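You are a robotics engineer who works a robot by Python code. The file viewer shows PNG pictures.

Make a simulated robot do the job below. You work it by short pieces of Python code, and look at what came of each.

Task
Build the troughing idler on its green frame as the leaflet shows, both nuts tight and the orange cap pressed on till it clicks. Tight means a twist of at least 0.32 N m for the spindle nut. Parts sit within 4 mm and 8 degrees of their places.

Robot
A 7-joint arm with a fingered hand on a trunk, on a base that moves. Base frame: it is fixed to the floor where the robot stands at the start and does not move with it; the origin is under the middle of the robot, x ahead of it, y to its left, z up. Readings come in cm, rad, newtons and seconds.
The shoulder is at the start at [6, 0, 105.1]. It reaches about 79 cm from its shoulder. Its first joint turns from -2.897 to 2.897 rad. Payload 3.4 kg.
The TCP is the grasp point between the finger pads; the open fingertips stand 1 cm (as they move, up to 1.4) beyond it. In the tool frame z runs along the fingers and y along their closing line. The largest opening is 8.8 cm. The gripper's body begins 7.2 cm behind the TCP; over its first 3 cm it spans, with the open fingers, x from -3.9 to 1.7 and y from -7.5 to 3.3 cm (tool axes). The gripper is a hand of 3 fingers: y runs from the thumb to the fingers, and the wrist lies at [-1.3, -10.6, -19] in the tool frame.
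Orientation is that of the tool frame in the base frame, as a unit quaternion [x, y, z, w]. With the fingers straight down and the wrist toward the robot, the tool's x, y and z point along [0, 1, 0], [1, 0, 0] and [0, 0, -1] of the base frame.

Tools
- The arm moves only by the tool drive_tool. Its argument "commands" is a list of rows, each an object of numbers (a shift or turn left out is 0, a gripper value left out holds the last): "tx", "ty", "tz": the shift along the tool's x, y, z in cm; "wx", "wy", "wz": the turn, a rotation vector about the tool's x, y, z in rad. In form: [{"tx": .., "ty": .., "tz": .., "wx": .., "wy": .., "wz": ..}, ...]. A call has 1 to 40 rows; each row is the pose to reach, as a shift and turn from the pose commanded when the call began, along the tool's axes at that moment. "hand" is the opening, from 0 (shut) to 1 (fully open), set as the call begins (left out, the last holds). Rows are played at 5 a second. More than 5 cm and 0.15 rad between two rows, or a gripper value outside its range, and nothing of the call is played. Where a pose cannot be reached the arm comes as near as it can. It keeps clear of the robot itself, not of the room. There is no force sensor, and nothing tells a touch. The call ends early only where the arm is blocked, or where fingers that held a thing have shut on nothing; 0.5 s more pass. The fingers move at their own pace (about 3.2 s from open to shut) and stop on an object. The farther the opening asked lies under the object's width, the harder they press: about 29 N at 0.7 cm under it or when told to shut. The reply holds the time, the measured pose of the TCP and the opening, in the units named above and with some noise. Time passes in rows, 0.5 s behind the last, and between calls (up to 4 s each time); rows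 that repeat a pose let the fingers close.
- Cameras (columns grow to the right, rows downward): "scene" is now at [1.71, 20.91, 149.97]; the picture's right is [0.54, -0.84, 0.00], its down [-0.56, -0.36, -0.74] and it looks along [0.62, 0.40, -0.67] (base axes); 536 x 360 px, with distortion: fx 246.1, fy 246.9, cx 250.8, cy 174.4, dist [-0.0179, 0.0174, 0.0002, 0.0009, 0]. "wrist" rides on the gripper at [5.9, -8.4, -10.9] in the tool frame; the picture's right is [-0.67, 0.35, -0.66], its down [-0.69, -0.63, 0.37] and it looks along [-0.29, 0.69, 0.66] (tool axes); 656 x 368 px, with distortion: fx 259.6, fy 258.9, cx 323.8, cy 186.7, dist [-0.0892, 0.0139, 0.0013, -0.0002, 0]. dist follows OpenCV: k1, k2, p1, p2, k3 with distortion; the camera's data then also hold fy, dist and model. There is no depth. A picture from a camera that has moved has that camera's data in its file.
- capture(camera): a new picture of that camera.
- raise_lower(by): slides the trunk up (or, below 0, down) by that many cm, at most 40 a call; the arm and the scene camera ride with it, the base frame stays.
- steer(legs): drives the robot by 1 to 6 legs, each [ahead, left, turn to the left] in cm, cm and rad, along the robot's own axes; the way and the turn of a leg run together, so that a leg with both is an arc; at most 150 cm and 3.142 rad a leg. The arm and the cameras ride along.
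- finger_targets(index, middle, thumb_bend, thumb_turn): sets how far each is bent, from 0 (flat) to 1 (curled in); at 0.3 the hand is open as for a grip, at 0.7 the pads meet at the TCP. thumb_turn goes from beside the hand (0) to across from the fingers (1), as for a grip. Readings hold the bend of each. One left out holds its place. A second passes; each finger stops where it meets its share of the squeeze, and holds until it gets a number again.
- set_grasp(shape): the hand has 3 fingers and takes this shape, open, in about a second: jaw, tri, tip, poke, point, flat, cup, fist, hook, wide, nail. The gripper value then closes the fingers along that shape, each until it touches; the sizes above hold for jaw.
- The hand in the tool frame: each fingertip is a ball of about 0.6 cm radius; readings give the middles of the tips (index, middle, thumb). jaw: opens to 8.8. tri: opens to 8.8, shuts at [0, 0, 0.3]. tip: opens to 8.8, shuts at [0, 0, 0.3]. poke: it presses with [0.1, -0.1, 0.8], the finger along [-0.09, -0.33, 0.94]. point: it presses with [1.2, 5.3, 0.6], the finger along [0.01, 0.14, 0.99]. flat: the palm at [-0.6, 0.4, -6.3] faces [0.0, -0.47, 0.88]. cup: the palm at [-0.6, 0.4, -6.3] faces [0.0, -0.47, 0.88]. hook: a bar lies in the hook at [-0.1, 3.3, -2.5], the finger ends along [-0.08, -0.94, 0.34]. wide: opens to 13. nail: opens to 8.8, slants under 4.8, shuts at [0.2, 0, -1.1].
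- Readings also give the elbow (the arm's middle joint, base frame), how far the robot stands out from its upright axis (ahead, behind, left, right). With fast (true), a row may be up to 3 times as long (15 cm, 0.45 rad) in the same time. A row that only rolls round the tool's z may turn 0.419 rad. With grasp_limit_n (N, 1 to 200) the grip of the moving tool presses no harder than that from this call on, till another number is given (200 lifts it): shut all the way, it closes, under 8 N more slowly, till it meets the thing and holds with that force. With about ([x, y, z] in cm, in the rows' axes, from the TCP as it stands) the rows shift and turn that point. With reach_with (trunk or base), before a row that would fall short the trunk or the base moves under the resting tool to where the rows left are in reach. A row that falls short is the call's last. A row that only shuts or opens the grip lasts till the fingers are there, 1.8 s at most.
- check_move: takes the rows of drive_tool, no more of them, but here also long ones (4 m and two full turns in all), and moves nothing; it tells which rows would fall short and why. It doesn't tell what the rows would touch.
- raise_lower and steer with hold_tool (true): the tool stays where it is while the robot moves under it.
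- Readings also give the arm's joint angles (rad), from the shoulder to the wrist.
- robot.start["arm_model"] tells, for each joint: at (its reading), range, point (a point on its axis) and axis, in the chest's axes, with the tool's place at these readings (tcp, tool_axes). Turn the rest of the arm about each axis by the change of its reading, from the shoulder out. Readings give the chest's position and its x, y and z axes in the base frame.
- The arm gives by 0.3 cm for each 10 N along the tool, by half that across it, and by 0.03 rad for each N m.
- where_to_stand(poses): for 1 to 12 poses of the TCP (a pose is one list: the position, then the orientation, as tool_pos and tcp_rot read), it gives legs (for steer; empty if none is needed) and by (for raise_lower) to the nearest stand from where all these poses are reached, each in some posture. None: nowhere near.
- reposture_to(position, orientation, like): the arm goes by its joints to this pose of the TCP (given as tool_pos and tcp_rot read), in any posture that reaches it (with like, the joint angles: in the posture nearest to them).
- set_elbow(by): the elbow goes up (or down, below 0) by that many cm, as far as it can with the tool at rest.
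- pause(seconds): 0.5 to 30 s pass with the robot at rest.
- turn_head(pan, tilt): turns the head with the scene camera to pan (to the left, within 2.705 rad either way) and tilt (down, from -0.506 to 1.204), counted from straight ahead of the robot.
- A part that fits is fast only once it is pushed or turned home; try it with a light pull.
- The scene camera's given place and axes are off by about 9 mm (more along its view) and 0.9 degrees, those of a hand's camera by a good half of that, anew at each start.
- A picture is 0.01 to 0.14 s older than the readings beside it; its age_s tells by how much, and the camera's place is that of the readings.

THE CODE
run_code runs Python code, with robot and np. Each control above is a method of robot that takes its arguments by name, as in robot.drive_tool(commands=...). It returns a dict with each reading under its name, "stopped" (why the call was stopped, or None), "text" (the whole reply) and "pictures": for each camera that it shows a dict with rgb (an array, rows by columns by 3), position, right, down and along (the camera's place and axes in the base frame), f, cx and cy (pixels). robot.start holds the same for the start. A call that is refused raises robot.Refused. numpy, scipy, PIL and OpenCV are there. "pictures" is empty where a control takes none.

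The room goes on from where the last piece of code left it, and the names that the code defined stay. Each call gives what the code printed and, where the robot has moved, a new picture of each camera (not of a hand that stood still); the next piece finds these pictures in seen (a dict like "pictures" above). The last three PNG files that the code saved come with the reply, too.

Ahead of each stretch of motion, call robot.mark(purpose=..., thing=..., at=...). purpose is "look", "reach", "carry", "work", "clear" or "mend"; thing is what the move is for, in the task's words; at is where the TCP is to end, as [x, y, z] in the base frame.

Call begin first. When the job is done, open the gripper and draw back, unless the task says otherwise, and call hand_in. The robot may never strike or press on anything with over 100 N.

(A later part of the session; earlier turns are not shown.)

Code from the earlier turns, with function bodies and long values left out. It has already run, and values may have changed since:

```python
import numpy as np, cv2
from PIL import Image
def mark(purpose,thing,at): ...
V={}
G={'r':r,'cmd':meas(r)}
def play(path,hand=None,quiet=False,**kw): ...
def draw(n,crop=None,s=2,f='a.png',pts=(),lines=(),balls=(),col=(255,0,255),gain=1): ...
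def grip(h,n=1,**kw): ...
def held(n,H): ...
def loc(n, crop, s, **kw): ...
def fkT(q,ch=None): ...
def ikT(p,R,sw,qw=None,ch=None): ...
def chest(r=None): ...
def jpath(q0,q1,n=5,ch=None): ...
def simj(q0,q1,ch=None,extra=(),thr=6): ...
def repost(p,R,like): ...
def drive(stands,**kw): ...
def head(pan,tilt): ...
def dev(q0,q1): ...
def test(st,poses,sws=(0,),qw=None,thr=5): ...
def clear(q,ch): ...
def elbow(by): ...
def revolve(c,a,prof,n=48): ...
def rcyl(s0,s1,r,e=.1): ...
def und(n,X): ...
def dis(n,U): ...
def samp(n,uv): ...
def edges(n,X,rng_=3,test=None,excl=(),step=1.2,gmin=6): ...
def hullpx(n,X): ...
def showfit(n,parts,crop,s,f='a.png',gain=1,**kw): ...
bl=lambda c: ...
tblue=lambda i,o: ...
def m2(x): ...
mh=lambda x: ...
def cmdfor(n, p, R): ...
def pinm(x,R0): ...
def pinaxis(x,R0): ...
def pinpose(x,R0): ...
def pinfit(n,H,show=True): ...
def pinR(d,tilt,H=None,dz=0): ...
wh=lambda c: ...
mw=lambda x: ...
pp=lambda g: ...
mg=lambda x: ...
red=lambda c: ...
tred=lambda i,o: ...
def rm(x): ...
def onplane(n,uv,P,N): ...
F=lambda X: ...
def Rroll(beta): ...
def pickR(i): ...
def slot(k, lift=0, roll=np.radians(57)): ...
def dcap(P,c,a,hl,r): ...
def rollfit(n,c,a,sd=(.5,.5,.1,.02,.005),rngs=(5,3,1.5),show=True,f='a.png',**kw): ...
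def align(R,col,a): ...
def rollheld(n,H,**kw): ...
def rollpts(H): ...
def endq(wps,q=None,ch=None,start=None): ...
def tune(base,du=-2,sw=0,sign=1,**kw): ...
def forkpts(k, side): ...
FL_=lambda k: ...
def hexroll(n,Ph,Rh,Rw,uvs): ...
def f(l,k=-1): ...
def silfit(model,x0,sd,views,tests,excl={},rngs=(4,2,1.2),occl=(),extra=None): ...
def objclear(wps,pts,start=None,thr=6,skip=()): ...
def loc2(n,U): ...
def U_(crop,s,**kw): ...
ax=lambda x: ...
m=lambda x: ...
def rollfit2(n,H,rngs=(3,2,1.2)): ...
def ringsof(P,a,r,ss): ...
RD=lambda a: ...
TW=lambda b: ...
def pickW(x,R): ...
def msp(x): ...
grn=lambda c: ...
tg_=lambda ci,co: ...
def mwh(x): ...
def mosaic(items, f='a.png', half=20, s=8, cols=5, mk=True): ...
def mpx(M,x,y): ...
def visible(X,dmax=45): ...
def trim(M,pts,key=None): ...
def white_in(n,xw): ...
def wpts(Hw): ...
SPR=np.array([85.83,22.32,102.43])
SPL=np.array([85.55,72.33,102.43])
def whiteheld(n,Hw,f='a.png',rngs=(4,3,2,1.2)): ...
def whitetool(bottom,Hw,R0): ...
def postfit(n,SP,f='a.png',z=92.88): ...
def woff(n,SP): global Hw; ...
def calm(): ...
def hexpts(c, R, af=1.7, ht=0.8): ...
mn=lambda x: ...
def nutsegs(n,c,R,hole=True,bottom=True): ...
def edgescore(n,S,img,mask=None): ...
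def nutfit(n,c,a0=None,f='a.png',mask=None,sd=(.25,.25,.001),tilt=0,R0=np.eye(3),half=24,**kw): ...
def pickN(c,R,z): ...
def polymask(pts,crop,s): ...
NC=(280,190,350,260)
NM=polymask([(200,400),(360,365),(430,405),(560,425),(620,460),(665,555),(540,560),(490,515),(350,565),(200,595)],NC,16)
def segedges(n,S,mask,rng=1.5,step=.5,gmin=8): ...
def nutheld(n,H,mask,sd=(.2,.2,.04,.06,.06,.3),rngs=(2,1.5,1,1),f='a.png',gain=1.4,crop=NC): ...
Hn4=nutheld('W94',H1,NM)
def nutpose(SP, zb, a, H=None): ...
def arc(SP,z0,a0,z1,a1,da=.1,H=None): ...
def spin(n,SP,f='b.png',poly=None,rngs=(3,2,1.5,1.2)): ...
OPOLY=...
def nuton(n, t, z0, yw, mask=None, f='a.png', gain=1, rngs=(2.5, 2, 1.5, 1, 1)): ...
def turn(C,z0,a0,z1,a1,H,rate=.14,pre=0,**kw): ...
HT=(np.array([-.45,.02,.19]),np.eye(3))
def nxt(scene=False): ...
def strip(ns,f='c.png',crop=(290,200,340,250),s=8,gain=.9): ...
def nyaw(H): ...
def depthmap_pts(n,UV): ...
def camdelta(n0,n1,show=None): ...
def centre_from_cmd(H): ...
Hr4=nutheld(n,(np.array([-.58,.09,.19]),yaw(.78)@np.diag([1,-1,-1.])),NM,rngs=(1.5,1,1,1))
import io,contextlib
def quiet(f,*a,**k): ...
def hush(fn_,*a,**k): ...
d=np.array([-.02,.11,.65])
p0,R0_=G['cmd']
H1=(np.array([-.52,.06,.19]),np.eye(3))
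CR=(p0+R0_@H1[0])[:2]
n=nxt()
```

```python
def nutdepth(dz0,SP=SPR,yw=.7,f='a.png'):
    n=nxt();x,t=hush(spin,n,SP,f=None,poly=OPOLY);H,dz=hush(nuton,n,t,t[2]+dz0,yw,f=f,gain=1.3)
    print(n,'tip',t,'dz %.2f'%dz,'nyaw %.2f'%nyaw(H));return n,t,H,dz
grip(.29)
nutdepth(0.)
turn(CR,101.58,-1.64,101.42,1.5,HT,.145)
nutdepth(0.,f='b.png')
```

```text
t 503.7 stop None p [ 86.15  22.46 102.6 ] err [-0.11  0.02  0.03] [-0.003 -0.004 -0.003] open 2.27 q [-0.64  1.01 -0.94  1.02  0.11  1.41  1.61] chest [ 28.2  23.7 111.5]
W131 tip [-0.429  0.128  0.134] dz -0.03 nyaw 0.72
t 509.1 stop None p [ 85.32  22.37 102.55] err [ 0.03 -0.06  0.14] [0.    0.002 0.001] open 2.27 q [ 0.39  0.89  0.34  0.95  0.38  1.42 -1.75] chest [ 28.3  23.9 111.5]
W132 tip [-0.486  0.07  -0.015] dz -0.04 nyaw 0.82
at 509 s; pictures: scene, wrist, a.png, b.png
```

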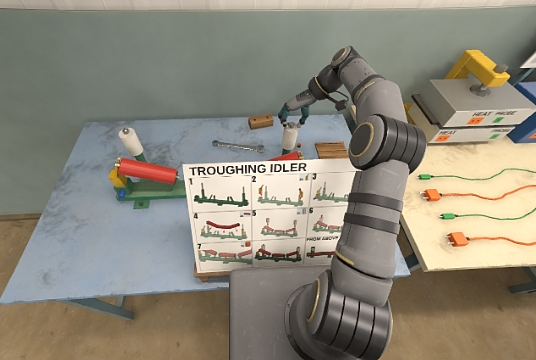

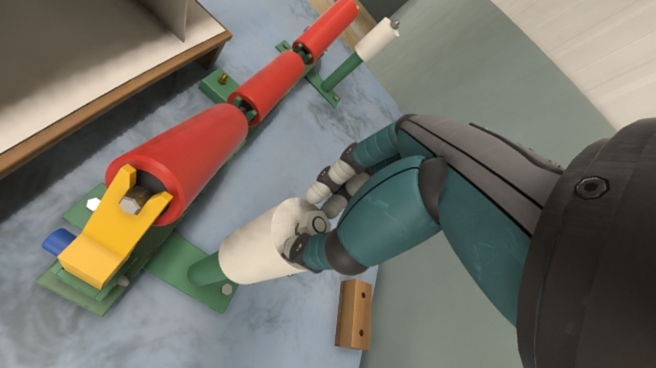

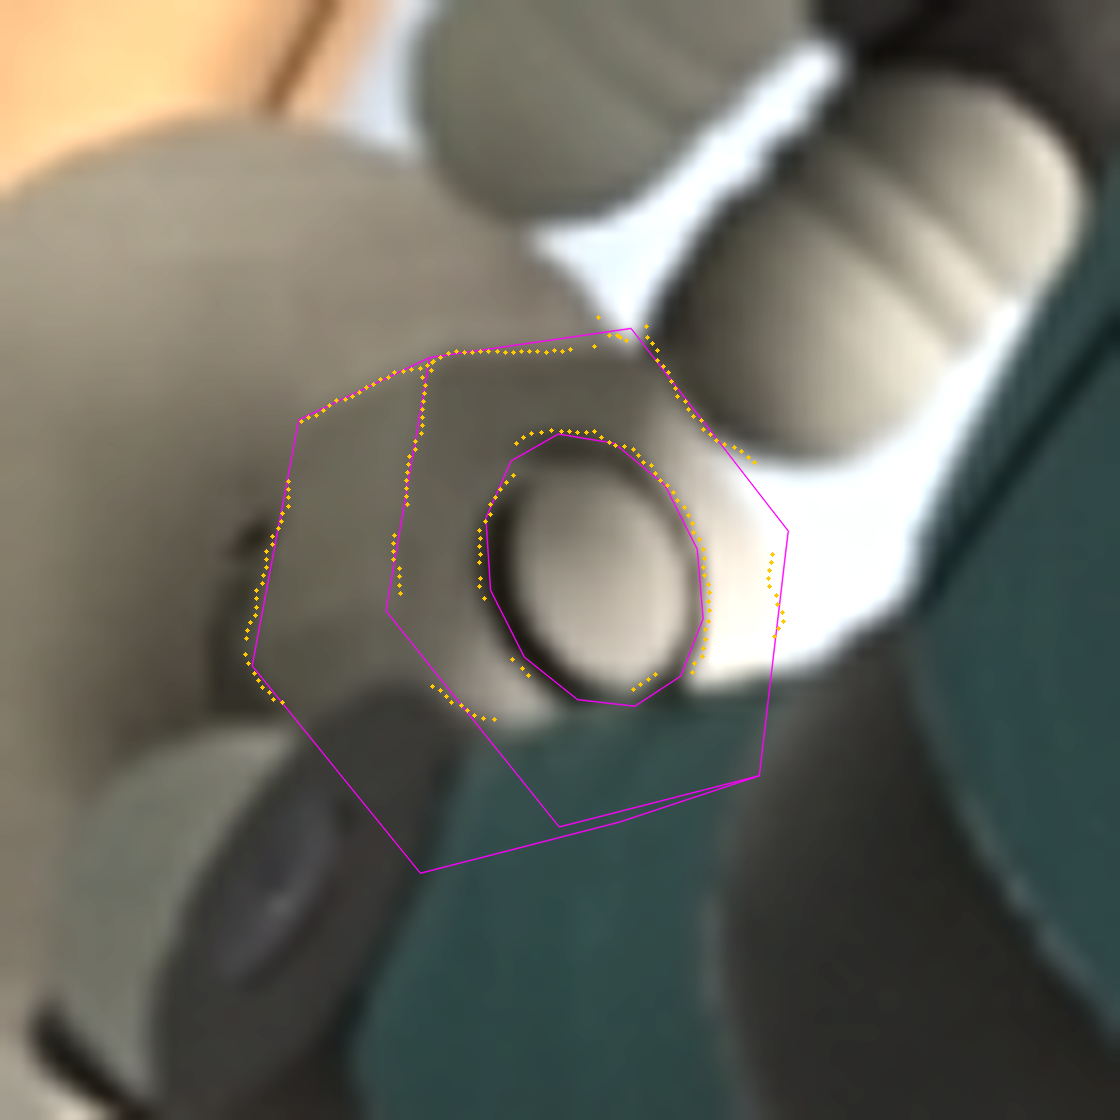

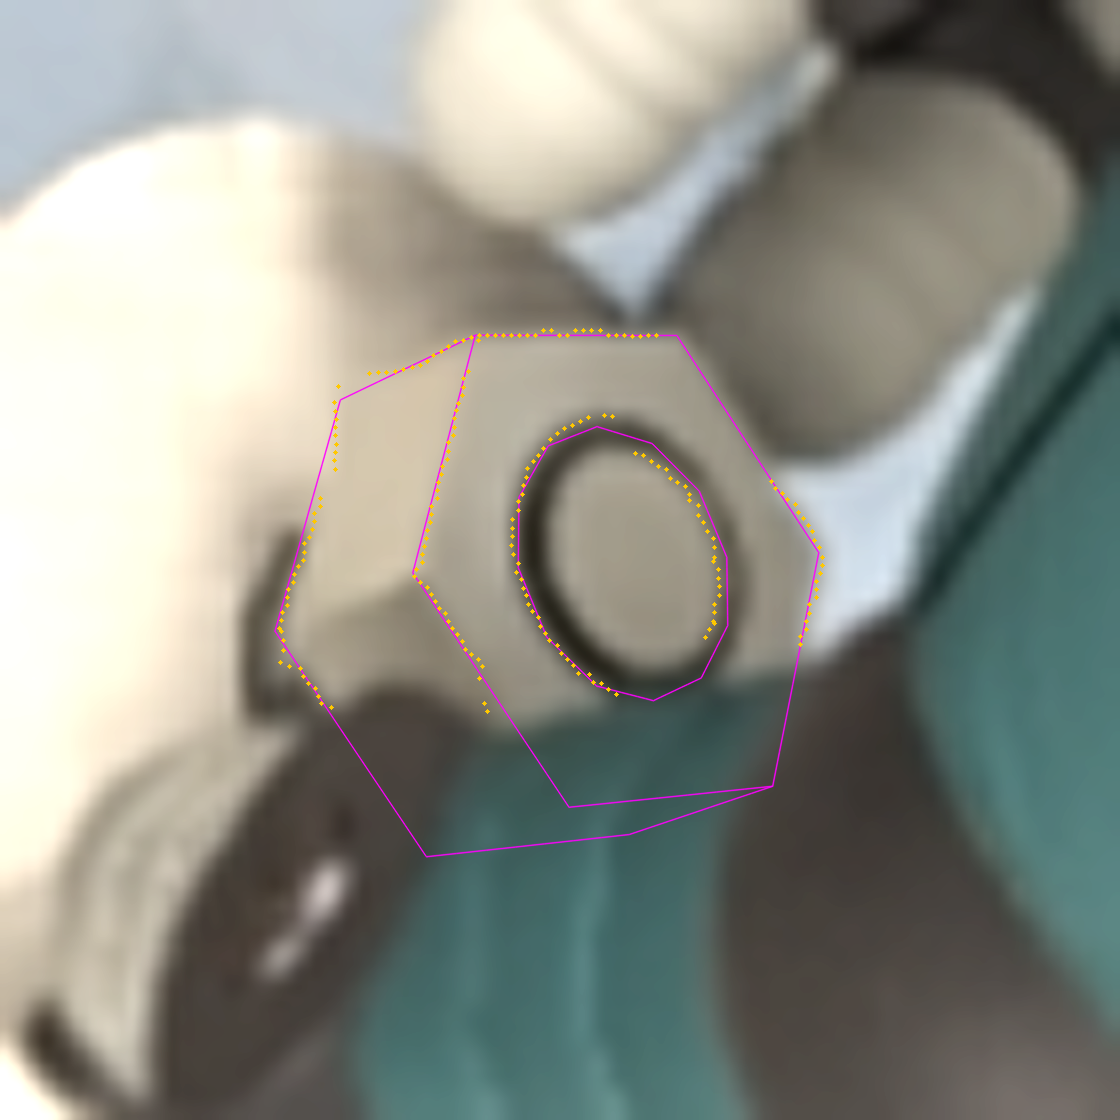

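```python
def stroke(z0,z1,zn,dz,a1=-1.64,back=True):
    if not grip(0,1,grasp_limit_n=12,quiet=True): return False
    f0=G['r']['fingertips']
    if not turn(CR,z0,1.5,z1,a1,HT,.145): return False
    print(f0,'->',G['r']['fingertips'])
    grip(.29,quiet=True);nutdepth(dz)
    if back:
        if not turn(CR,z1,a1,zn,1.5,HT,.145): return False
        nutdepth(dz,f='b.png')
    return True
zb=101.42;dz=-.03
for i in range(3):
    dz+=.075
    if not stroke(zb,zb-.075,zb-.075,dz): break
    zb-=.075
print(zb,dz)
```

```text
t 515.9 stop None p [ 86.32  22.6  102.44] err [0.13 0.19 0.11] [-0.006 -0.001 -0.003] open 0.65 q [-0.64  1.01 -0.93  1.01  0.1   1.42  1.61] chest [ 28.3  23.9 111.4]
[[0.53, 0.85, 0.25], [-0.97, 1.29, 0.4], [-0.03, -0.95, 0.21]] -> [[0.53, 0.85, 0.25], [-0.88, 1.28, 0.4], [0.19, -1.05, 0.25]]
W133 tip [-0.415  0.249 -0.047] dz 0.07 nyaw 0.81
t 522.6 stop None p [ 85.45  22.49 102.62] err [0.16 0.07 0.29] [-0.    -0.002  0.001] open 2.43 q [ 0.4   0.89  0.38  0.95  0.35  1.41 -1.73] chest [ 28.3  23.8 111.4]
W134 tip [-0.38  -0.104  0.009] dz -0.01 nyaw 0.84
t 529.3 stop None p [ 86.19  22.43 102.32] err [-0.    0.02  0.06] [-0.    -0.002  0.003] open 0.83 q [-0.63  1.   -0.91  1.03  0.08  1.4   1.62] chest [ 28.2  23.8 111.4]
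[[0.54, 0.77, 0.21], [-0.96, 1.13, 0.4], [0.12, -1.22, 0.17]] -> [[0.53, 0.8, 0.33], [-0.96, 1.13, 0.4], [0.0, -1.16, 0.21]]
W135 tip [-0.436  0.14  -0.129] dz 0.14 nyaw 0.82
t 536.1 stop None p [ 85.3   22.48 102.44] err [0.02 0.05 0.18] [-0.004 -0.001  0.001] open 2.69 q [ 0.4   0.89  0.38  0.96  0.35  1.4  -1.73] chest [ 28.2  23.8 111.3]
W136 tip [-0.414 -0.035 -0.161] dz 0.04 nyaw 0.82
t 543.3 stop None p [ 86.23  22.3  102.33] err [ 0.04 -0.11  0.15] [ 0.002  0.002 -0.001] open 1.06 q [-0.62  1.   -0.91  1.02  0.09  1.41  1.62] chest [ 28.2  23.9 111.3]
[[0.5, 0.86, 0.3], [-0.96, 1.22, 0.25], [0.07, -1.18, 0.26]] -> [[0.53, 0.74, 0.34], [-0.85, 1.19, 0.41], [0.07, -1.18, 0.26]]
W137 tip [-0.448  0.006 -0.167] dz 0.22 nyaw 0.78
t 550.5 stop None p [ 85.32  22.24 102.29] err [ 0.03 -0.19  0.11] [-0.002  0.    -0.006] open 2.52 q [ 0.42  0.9   0.41  0.96  0.33  1.4  -1.72] chest [ 28.2  23.8 111.3]
W138 tip [-0.474  0.044 -0.153] dz 0.16 nyaw 0.83
101.195 0.195
at 551 s; pictures: scene, wrist, a.png, b.png
```

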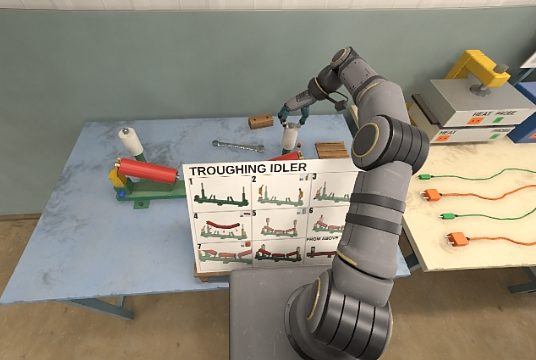

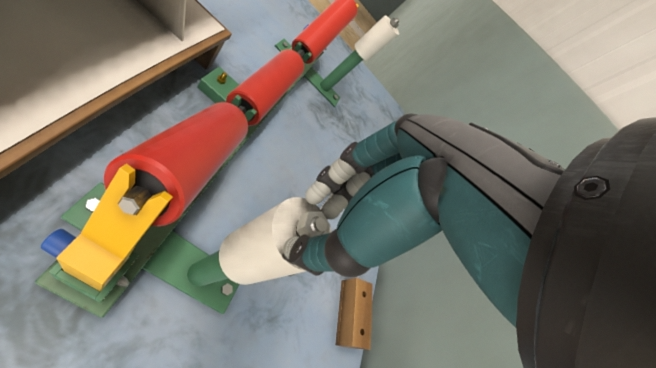

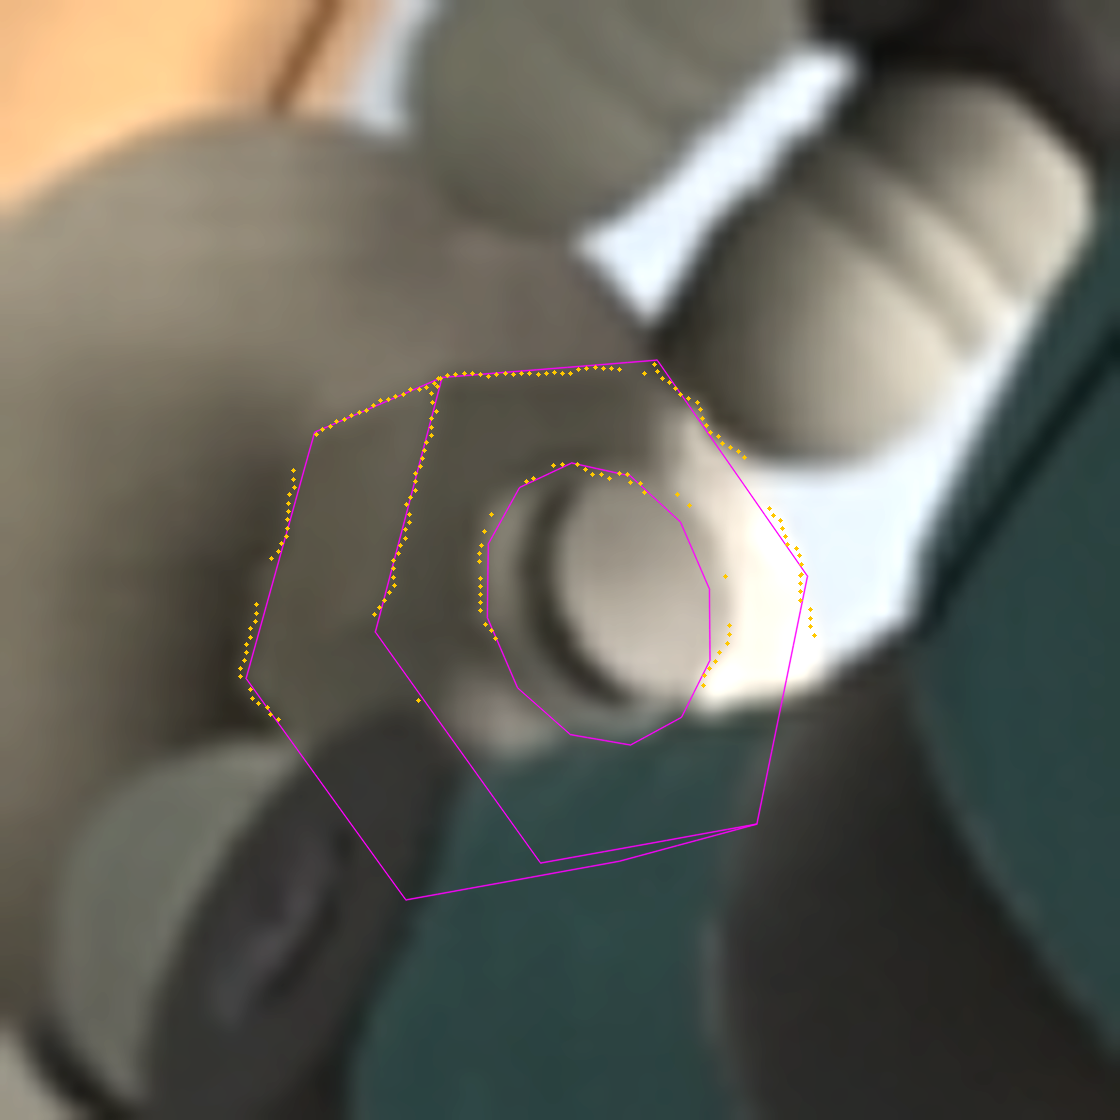

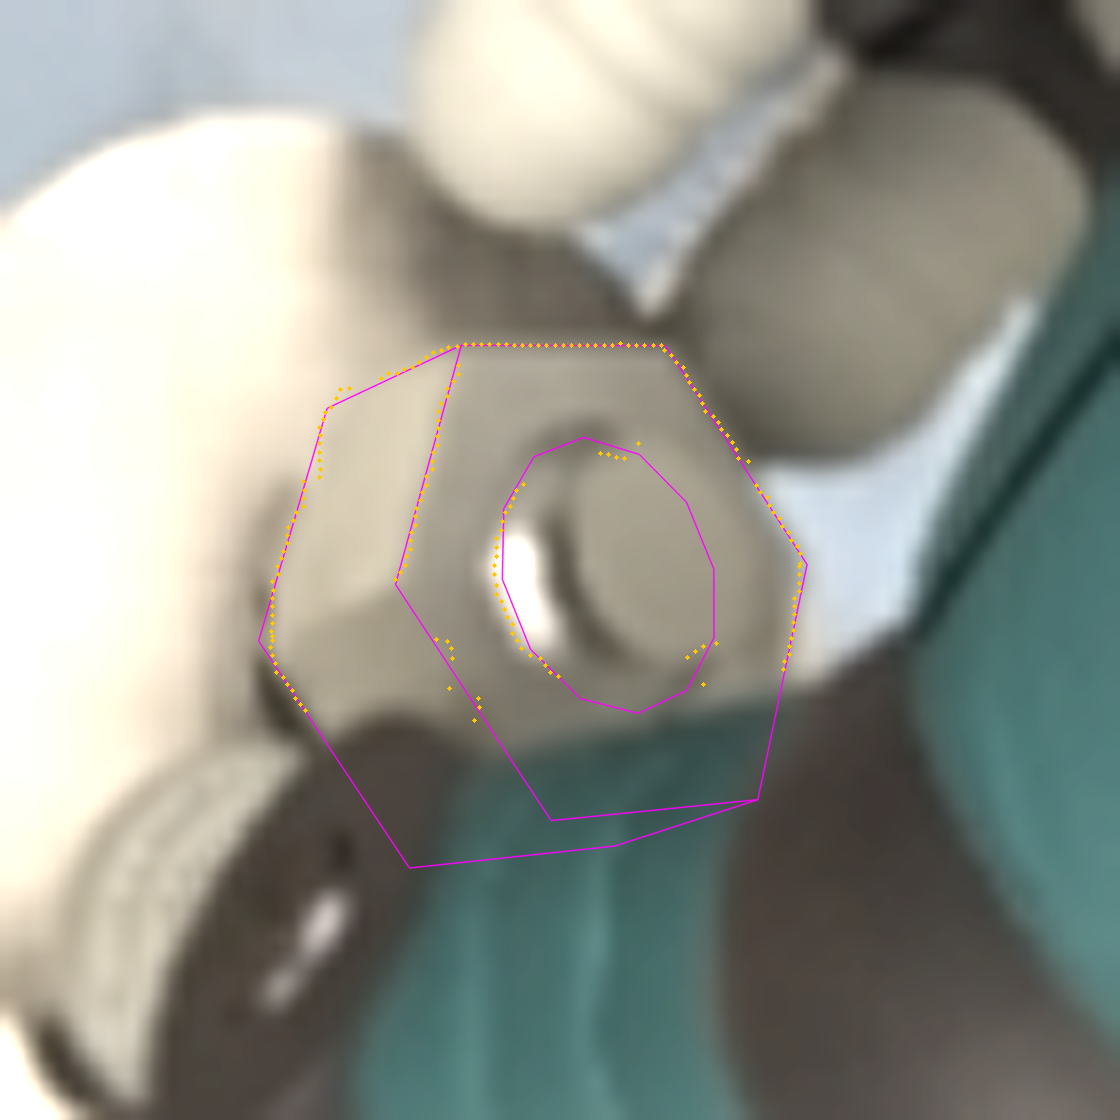

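```python
for i in range(2):
    dz+=.075;z1=max(zb-.075,101.05)
    if not stroke(zb,z1,z1,dz): break
    zb=z1
print(zb,dz)
```

```text
t 557.5 stop None p [ 86.21  22.39 102.15] err [ 0.03 -0.02  0.04] [-0.005 -0.003 -0.003] open 0.88 q [-0.63  1.   -0.91  1.03  0.08  1.4   1.63] chest [ 28.2  23.9 111.4]
[[0.55, 0.77, 0.28], [-0.98, 1.13, 0.38], [0.11, -1.12, 0.2]] -> [[0.57, 0.7, 0.28], [-0.93, 1.21, 0.35], [0.02, -1.07, 0.2]]
W139 tip [-0.419  0.233 -0.241] dz 0.33 nyaw 0.80
t 564.0 stop None p [ 85.36  22.3  102.28] err [ 0.07 -0.13  0.17] [-0.002  0.     0.003] open 2.36 q [ 0.43  0.9   0.43  0.96  0.31  1.4  -1.72] chest [ 28.2  23.8 111.4]
W140 tip [-0.484  0.053 -0.176] dz 0.21 nyaw 0.81
t 570.6 stop None p [ 86.26  22.25 102.09] err [ 0.08 -0.15  0.05] [-0.002  0.     0.003] open 0.69 q [-0.62  1.   -0.9   1.02  0.07  1.4   1.62] chest [ 28.2  23.8 111.3]
[[0.44, 0.66, 0.41], [-1.01, 1.22, 0.42], [-0.02, -1.21, 0.21]] -> [[0.63, 0.68, 0.4], [-0.9, 1.23, 0.43], [-0.02, -1.21, 0.21]]
W141 tip [-0.506  0.127 -0.38 ] dz 0.42 nyaw 0.75
t 577.3 stop None p [ 85.37  22.37 102.24] err [ 0.09 -0.06  0.2 ] [0.003 0.005 0.001] open 2.46 q [ 0.43  0.91  0.44  0.94  0.31  1.4  -1.71] chest [ 28.2  23.8 111.3]
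W142 tip [-0.364 -0.036 -0.272] dz 0.29 nyaw 0.78
101.05 0.34500000000000003
at 577 s; pictures: scene, wrist, a.png, b.png
```

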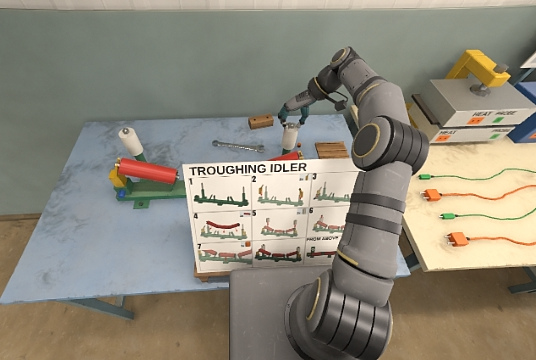

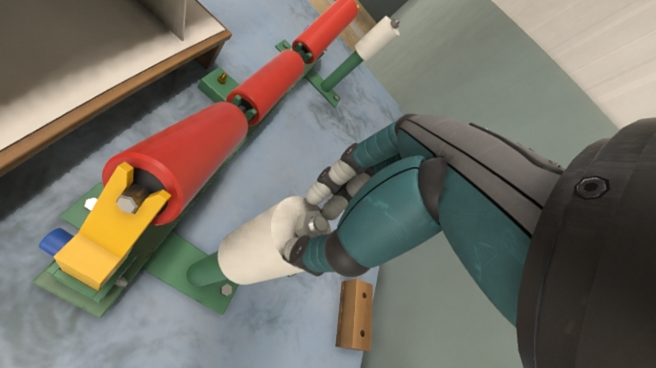

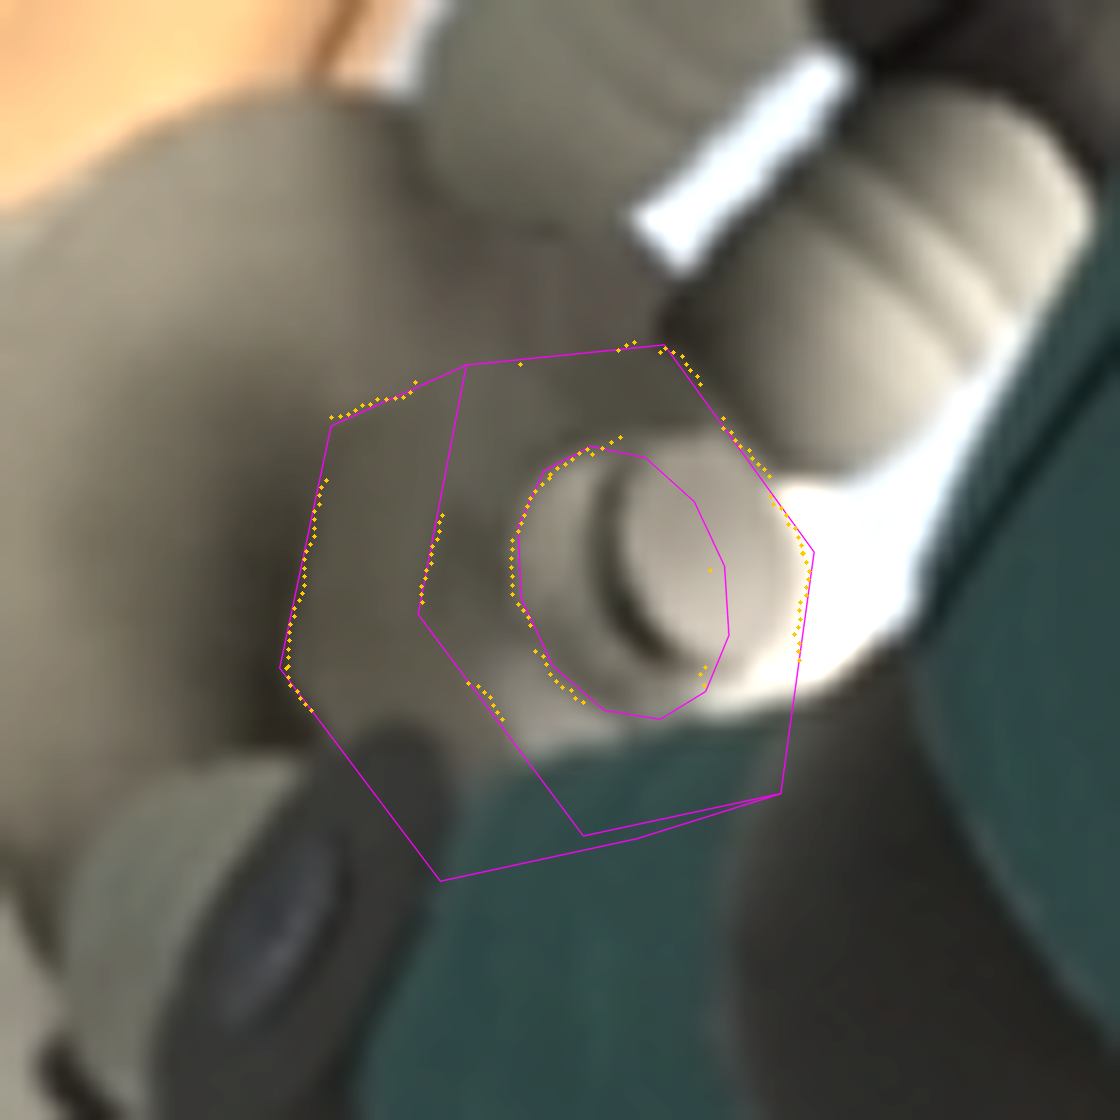

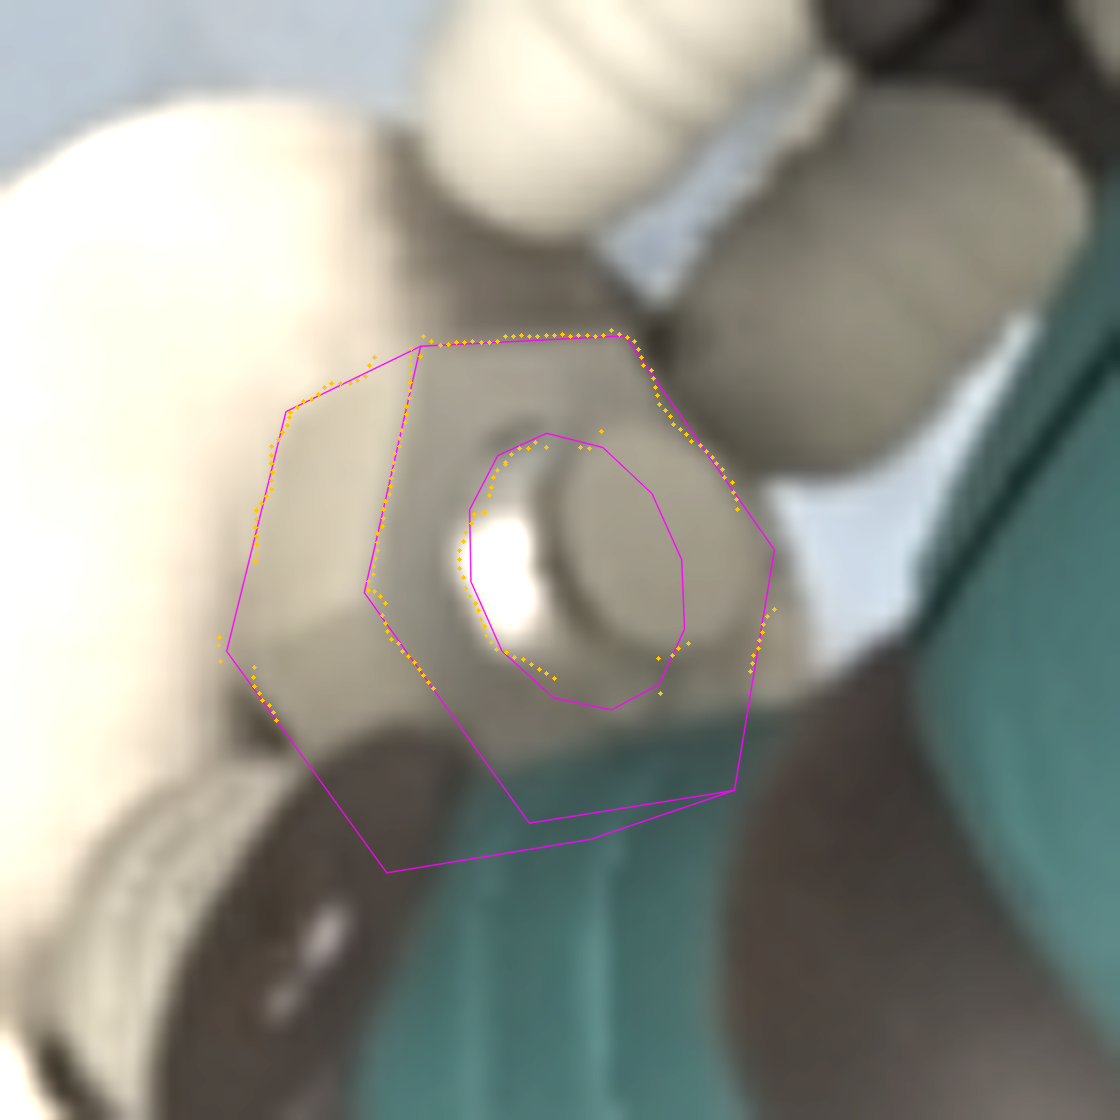

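```python
def watch(angs,z=101.05,thr=.24):
    global acur
    f0=np.array([[.52,.77,.32],[-.95,1.21,.38],[.04,-1.14,.21]])
    for a in angs:
        ok=hush(turn,CR,z,acur,z,a,HT,.145);acur=a
        d=np.array(G['r']['fingertips'])-f0;print('a %.2f'%a,ok,np.round(d,2).tolist(),G['r']['opening'])
        if not ok or np.abs(d).max()>thr: return False
    return True
grip(0,1,grasp_limit_n=12,quiet=True);print(G['r']['fingertips']);acur=1.5
free=watch([-.6,-1.15,-1.64]);n=nxt();draw(n,NC,12,'b.png',gain=1.4)
```

```text
[[0.48, 0.83, 0.41], [-1.02, 1.21, 0.42], [-0.04, -1.25, 0.17]]
a -0.60 True [[0.1, -0.21, -0.03], [0.07, -0.12, -0.13], [-0.08, -0.11, -0.04]] 0.79
a -1.15 True [[-0.04, -0.12, -0.01], [0.0, 0.02, 0.01], [-0.02, 0.05, -0.02]] 0.75
a -1.64 True [[-0.04, -0.12, -0.01], [0.01, -0.07, -0.07], [0.08, -0.04, 0.17]] 0.69
at 587 s; pictures: scene, wrist, b.png
```

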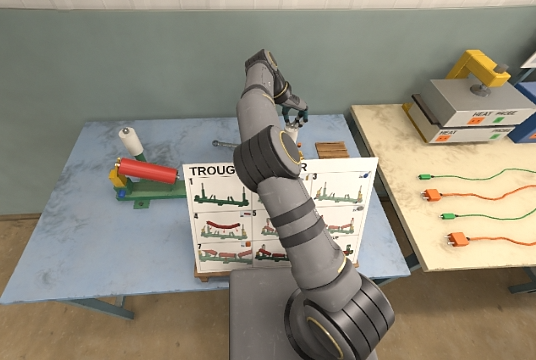

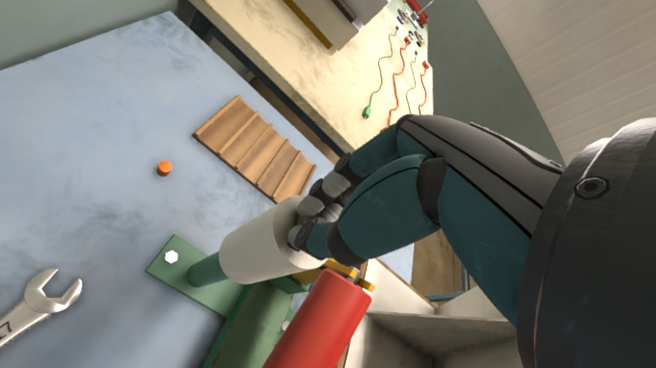

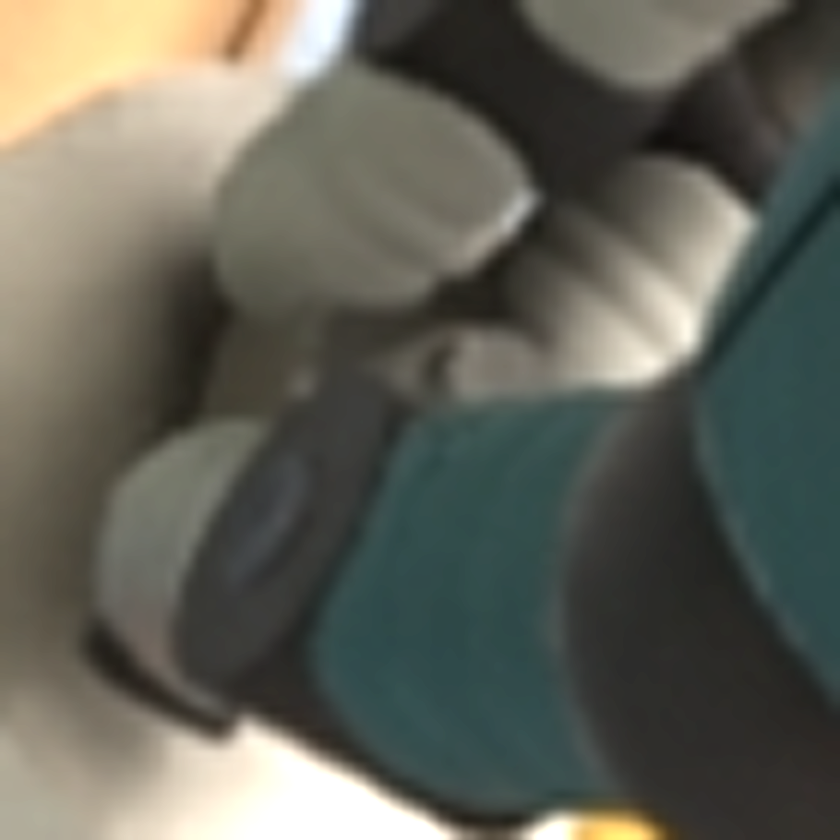

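```python
grip(.29,quiet=True);nutdepth(.48)
turn(CR,101.05,-1.64,101.05,1.5,HT,.145);nutdepth(.38,f='b.png')
grip(0,1,grasp_limit_n=12,quiet=True);print(G['r']['fingertips']);acur=1.5
vs=[nxt()]
for a in [.7,.35,0.,-.35,-.7,-1.05,-1.35,-1.64]:
    free=watch([a],thr=.26);vs.append(nxt())
    if not free: break
ims=[]
for nn in vs:
    draw(nn,NC,5,'c.png',gain=1.4);ims.append(np.array(Image.open('c.png')))
while len(ims)%3: ims.append(0*ims[0])
Image.fromarray(np.vstack([np.hstack(ims[i:i+3]) for i in range(0,len(ims),3)])).save('c.png');print(vs)
```

```text
W144 tip [-0.311  0.037 -0.376] dz 0.49 nyaw 0.78
t 593.6 stop None p [ 85.28  22.5  102.  ] err [-0.01  0.07 -0.04] [-0.002 -0.002  0.001] open 2.35 q [ 0.44  0.9   0.44  0.97  0.31  1.39 -1.72] chest [ 28.2  23.8 111.3]
W145 tip [-0.471 -0.019 -0.38 ] dz 0.35 nyaw 0.82
[[0.58, 0.83, 0.24], [-0.91, 1.24, 0.36], [-0.08, -1.06, 0.38]]
a 0.70 True [[0.06, 0.06, -0.08], [-0.06, 0.09, -0.01], [0.0, 0.16, 0.01]] 0.53
a 0.35 True [[0.06, 0.06, -0.08], [-0.02, 0.02, 0.01], [-0.21, 0.19, 0.08]] 0.54
a 0.00 True [[-0.01, -0.1, 0.05], [-0.12, 0.11, 0.04], [-0.21, 0.19, 0.08]] 0.55
a -0.35 True [[-0.01, -0.1, 0.05], [-0.12, 0.11, 0.04], [-0.21, 0.19, 0.08]] 0.55
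a -0.70 True [[-0.01, -0.1, 0.05], [-0.01, -0.09, 0.01], [-0.17, -0.02, 0.1]] 0.54
a -1.05 True [[0.08, 0.01, -0.03], [-0.01, -0.09, 0.01], [-0.02, 0.0, 0.05]] 0.49
a -1.35 True [[0.11, -0.13, 0.05], [0.0, -0.03, 0.01], [-0.34, 0.03, 0.11]] 0.47
['W146', 'W147', 'W148', 'W149', 'W150', 'W151', 'W152', 'W153']
at 606 s; pictures: scene, wrist, a.png, b.png, c.png
```

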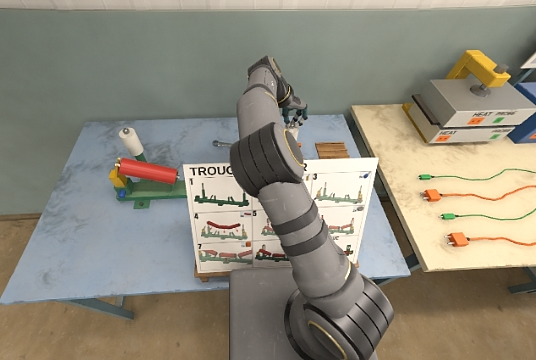

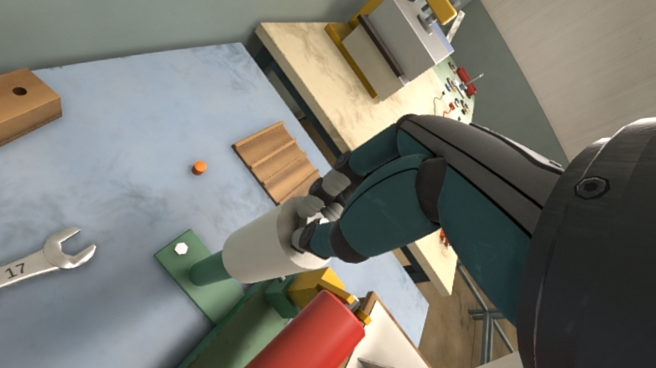

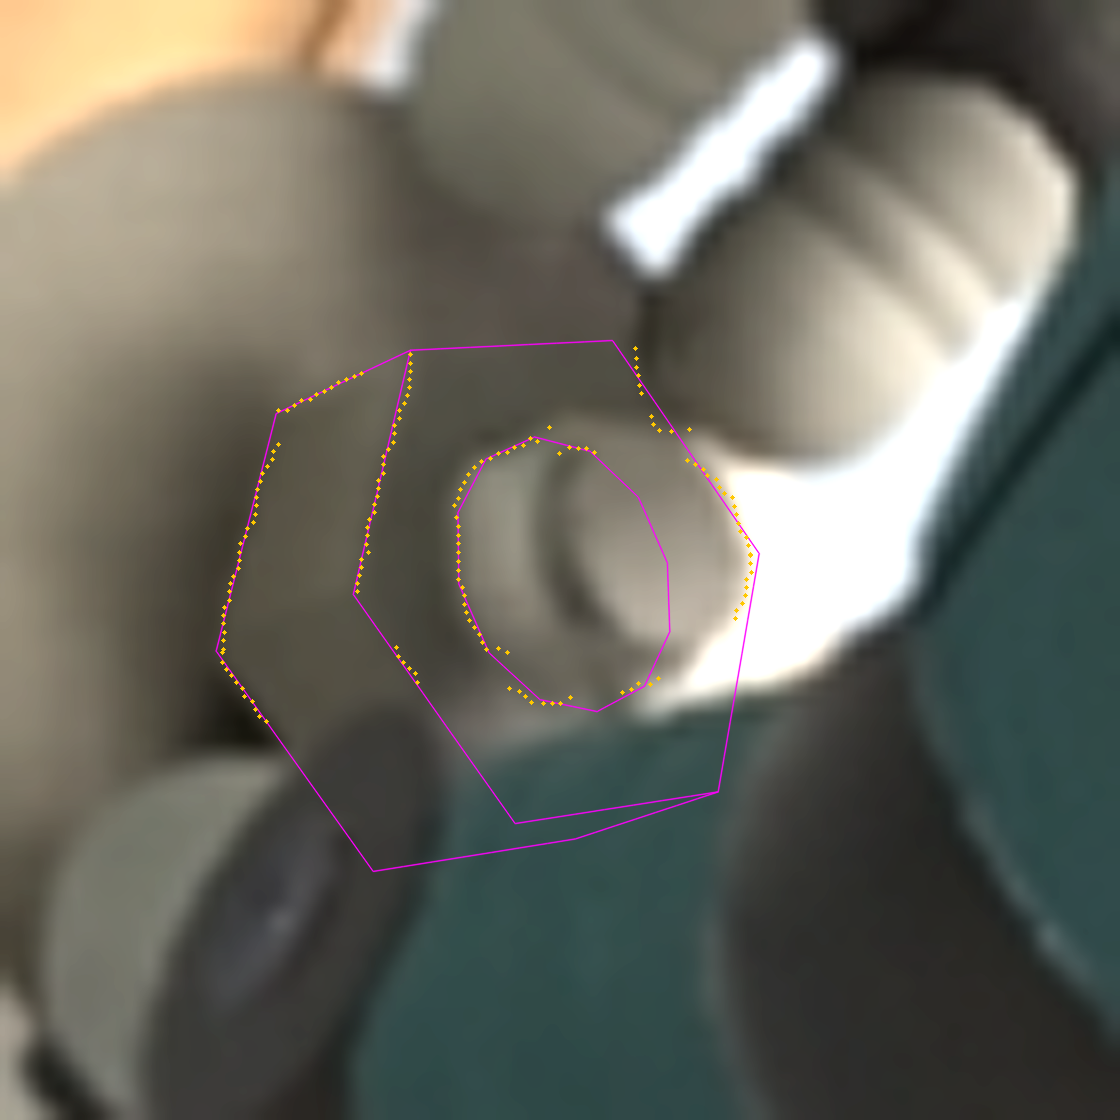

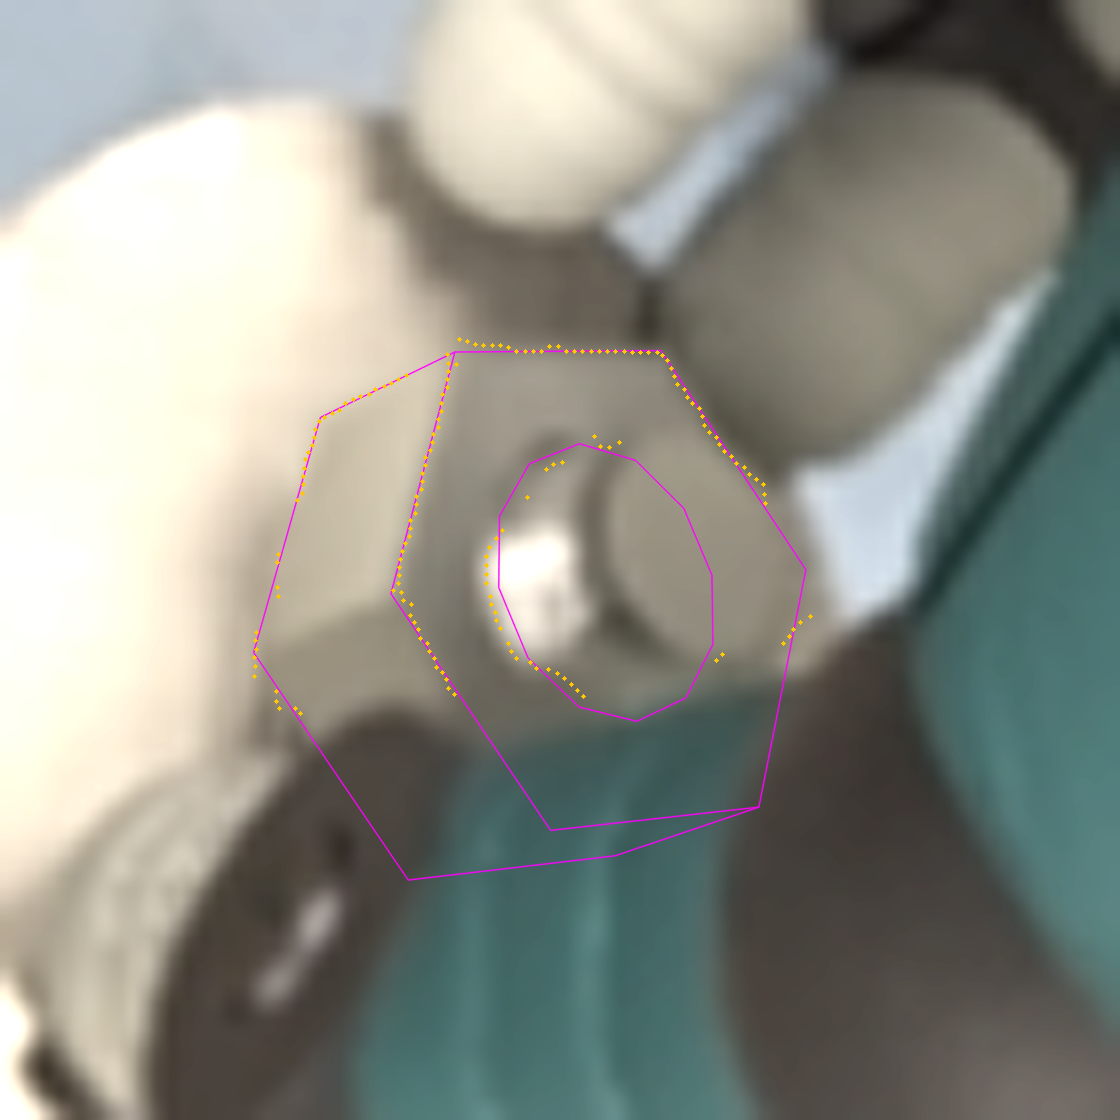

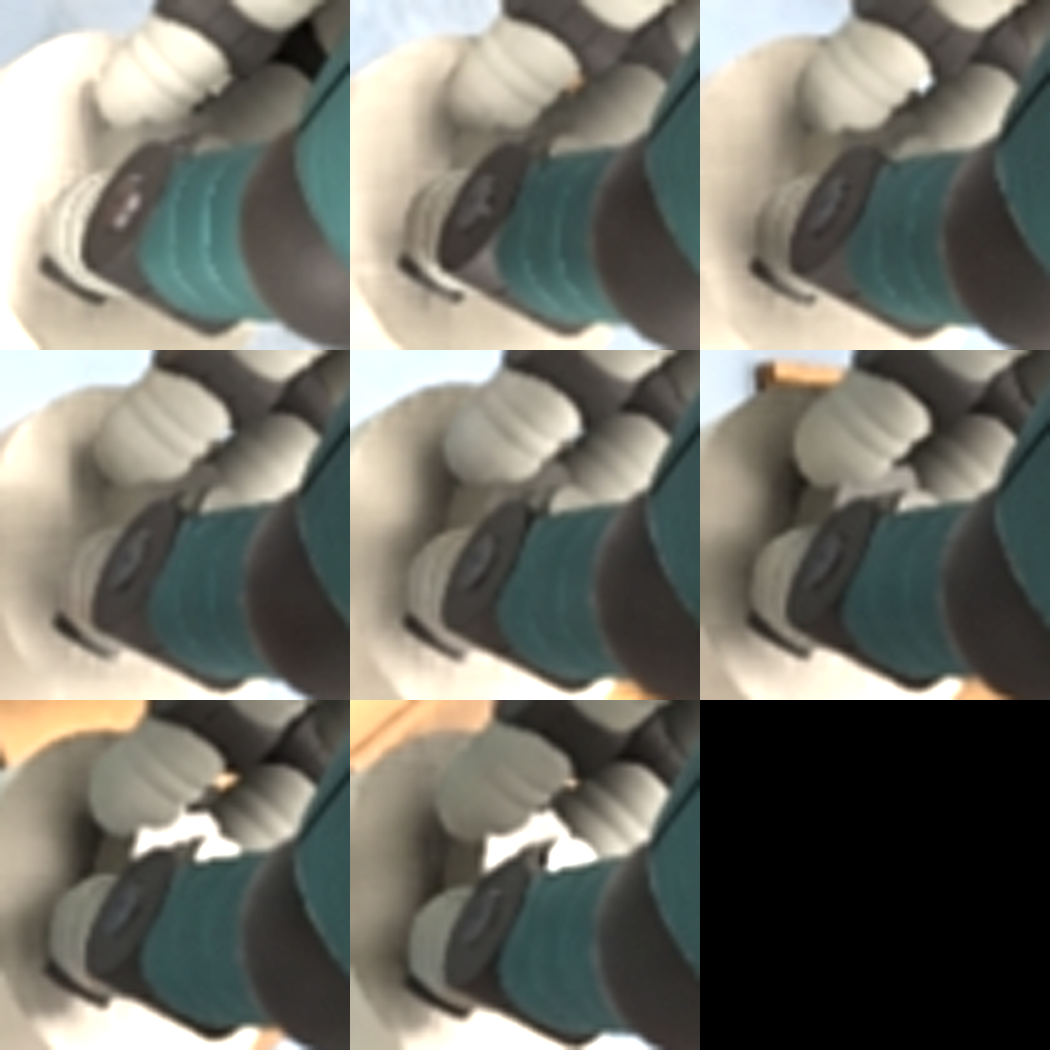

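```python
for nn,f in [('W152','a.png'),('W153','b.png')]:
    x_,t_=hush(spin,nn,SPR,f=None);print(t_)
    H,d_=nuton(nn,t_,t_[2]+.55,.7,mask=NM,f=f,gain=1.1)
```

```text
[-0.583  0.191 -0.298]
W152 nut top in hand [-0.682  0.17   0.416] axis [ 0.003 -0.001 -1.   ] yaw 0.90 bottom [-0.685  0.171  1.216] sd [0.025 0.039 0.056 0.01  0.009 0.041] 51
nut top below tip 0.67
[-0.601  0.166 -0.353]
W153 nut top in hand [-0.592  0.174  0.182] axis [ 0.004 -0.002 -1.   ] yaw 0.74 bottom [-0.595  0.176  0.982] sd [0.018 0.028 0.041 0.01  0.01  0.045] 52
nut top below tip 0.53
at 606 s; pictures: a.png, b.png
```

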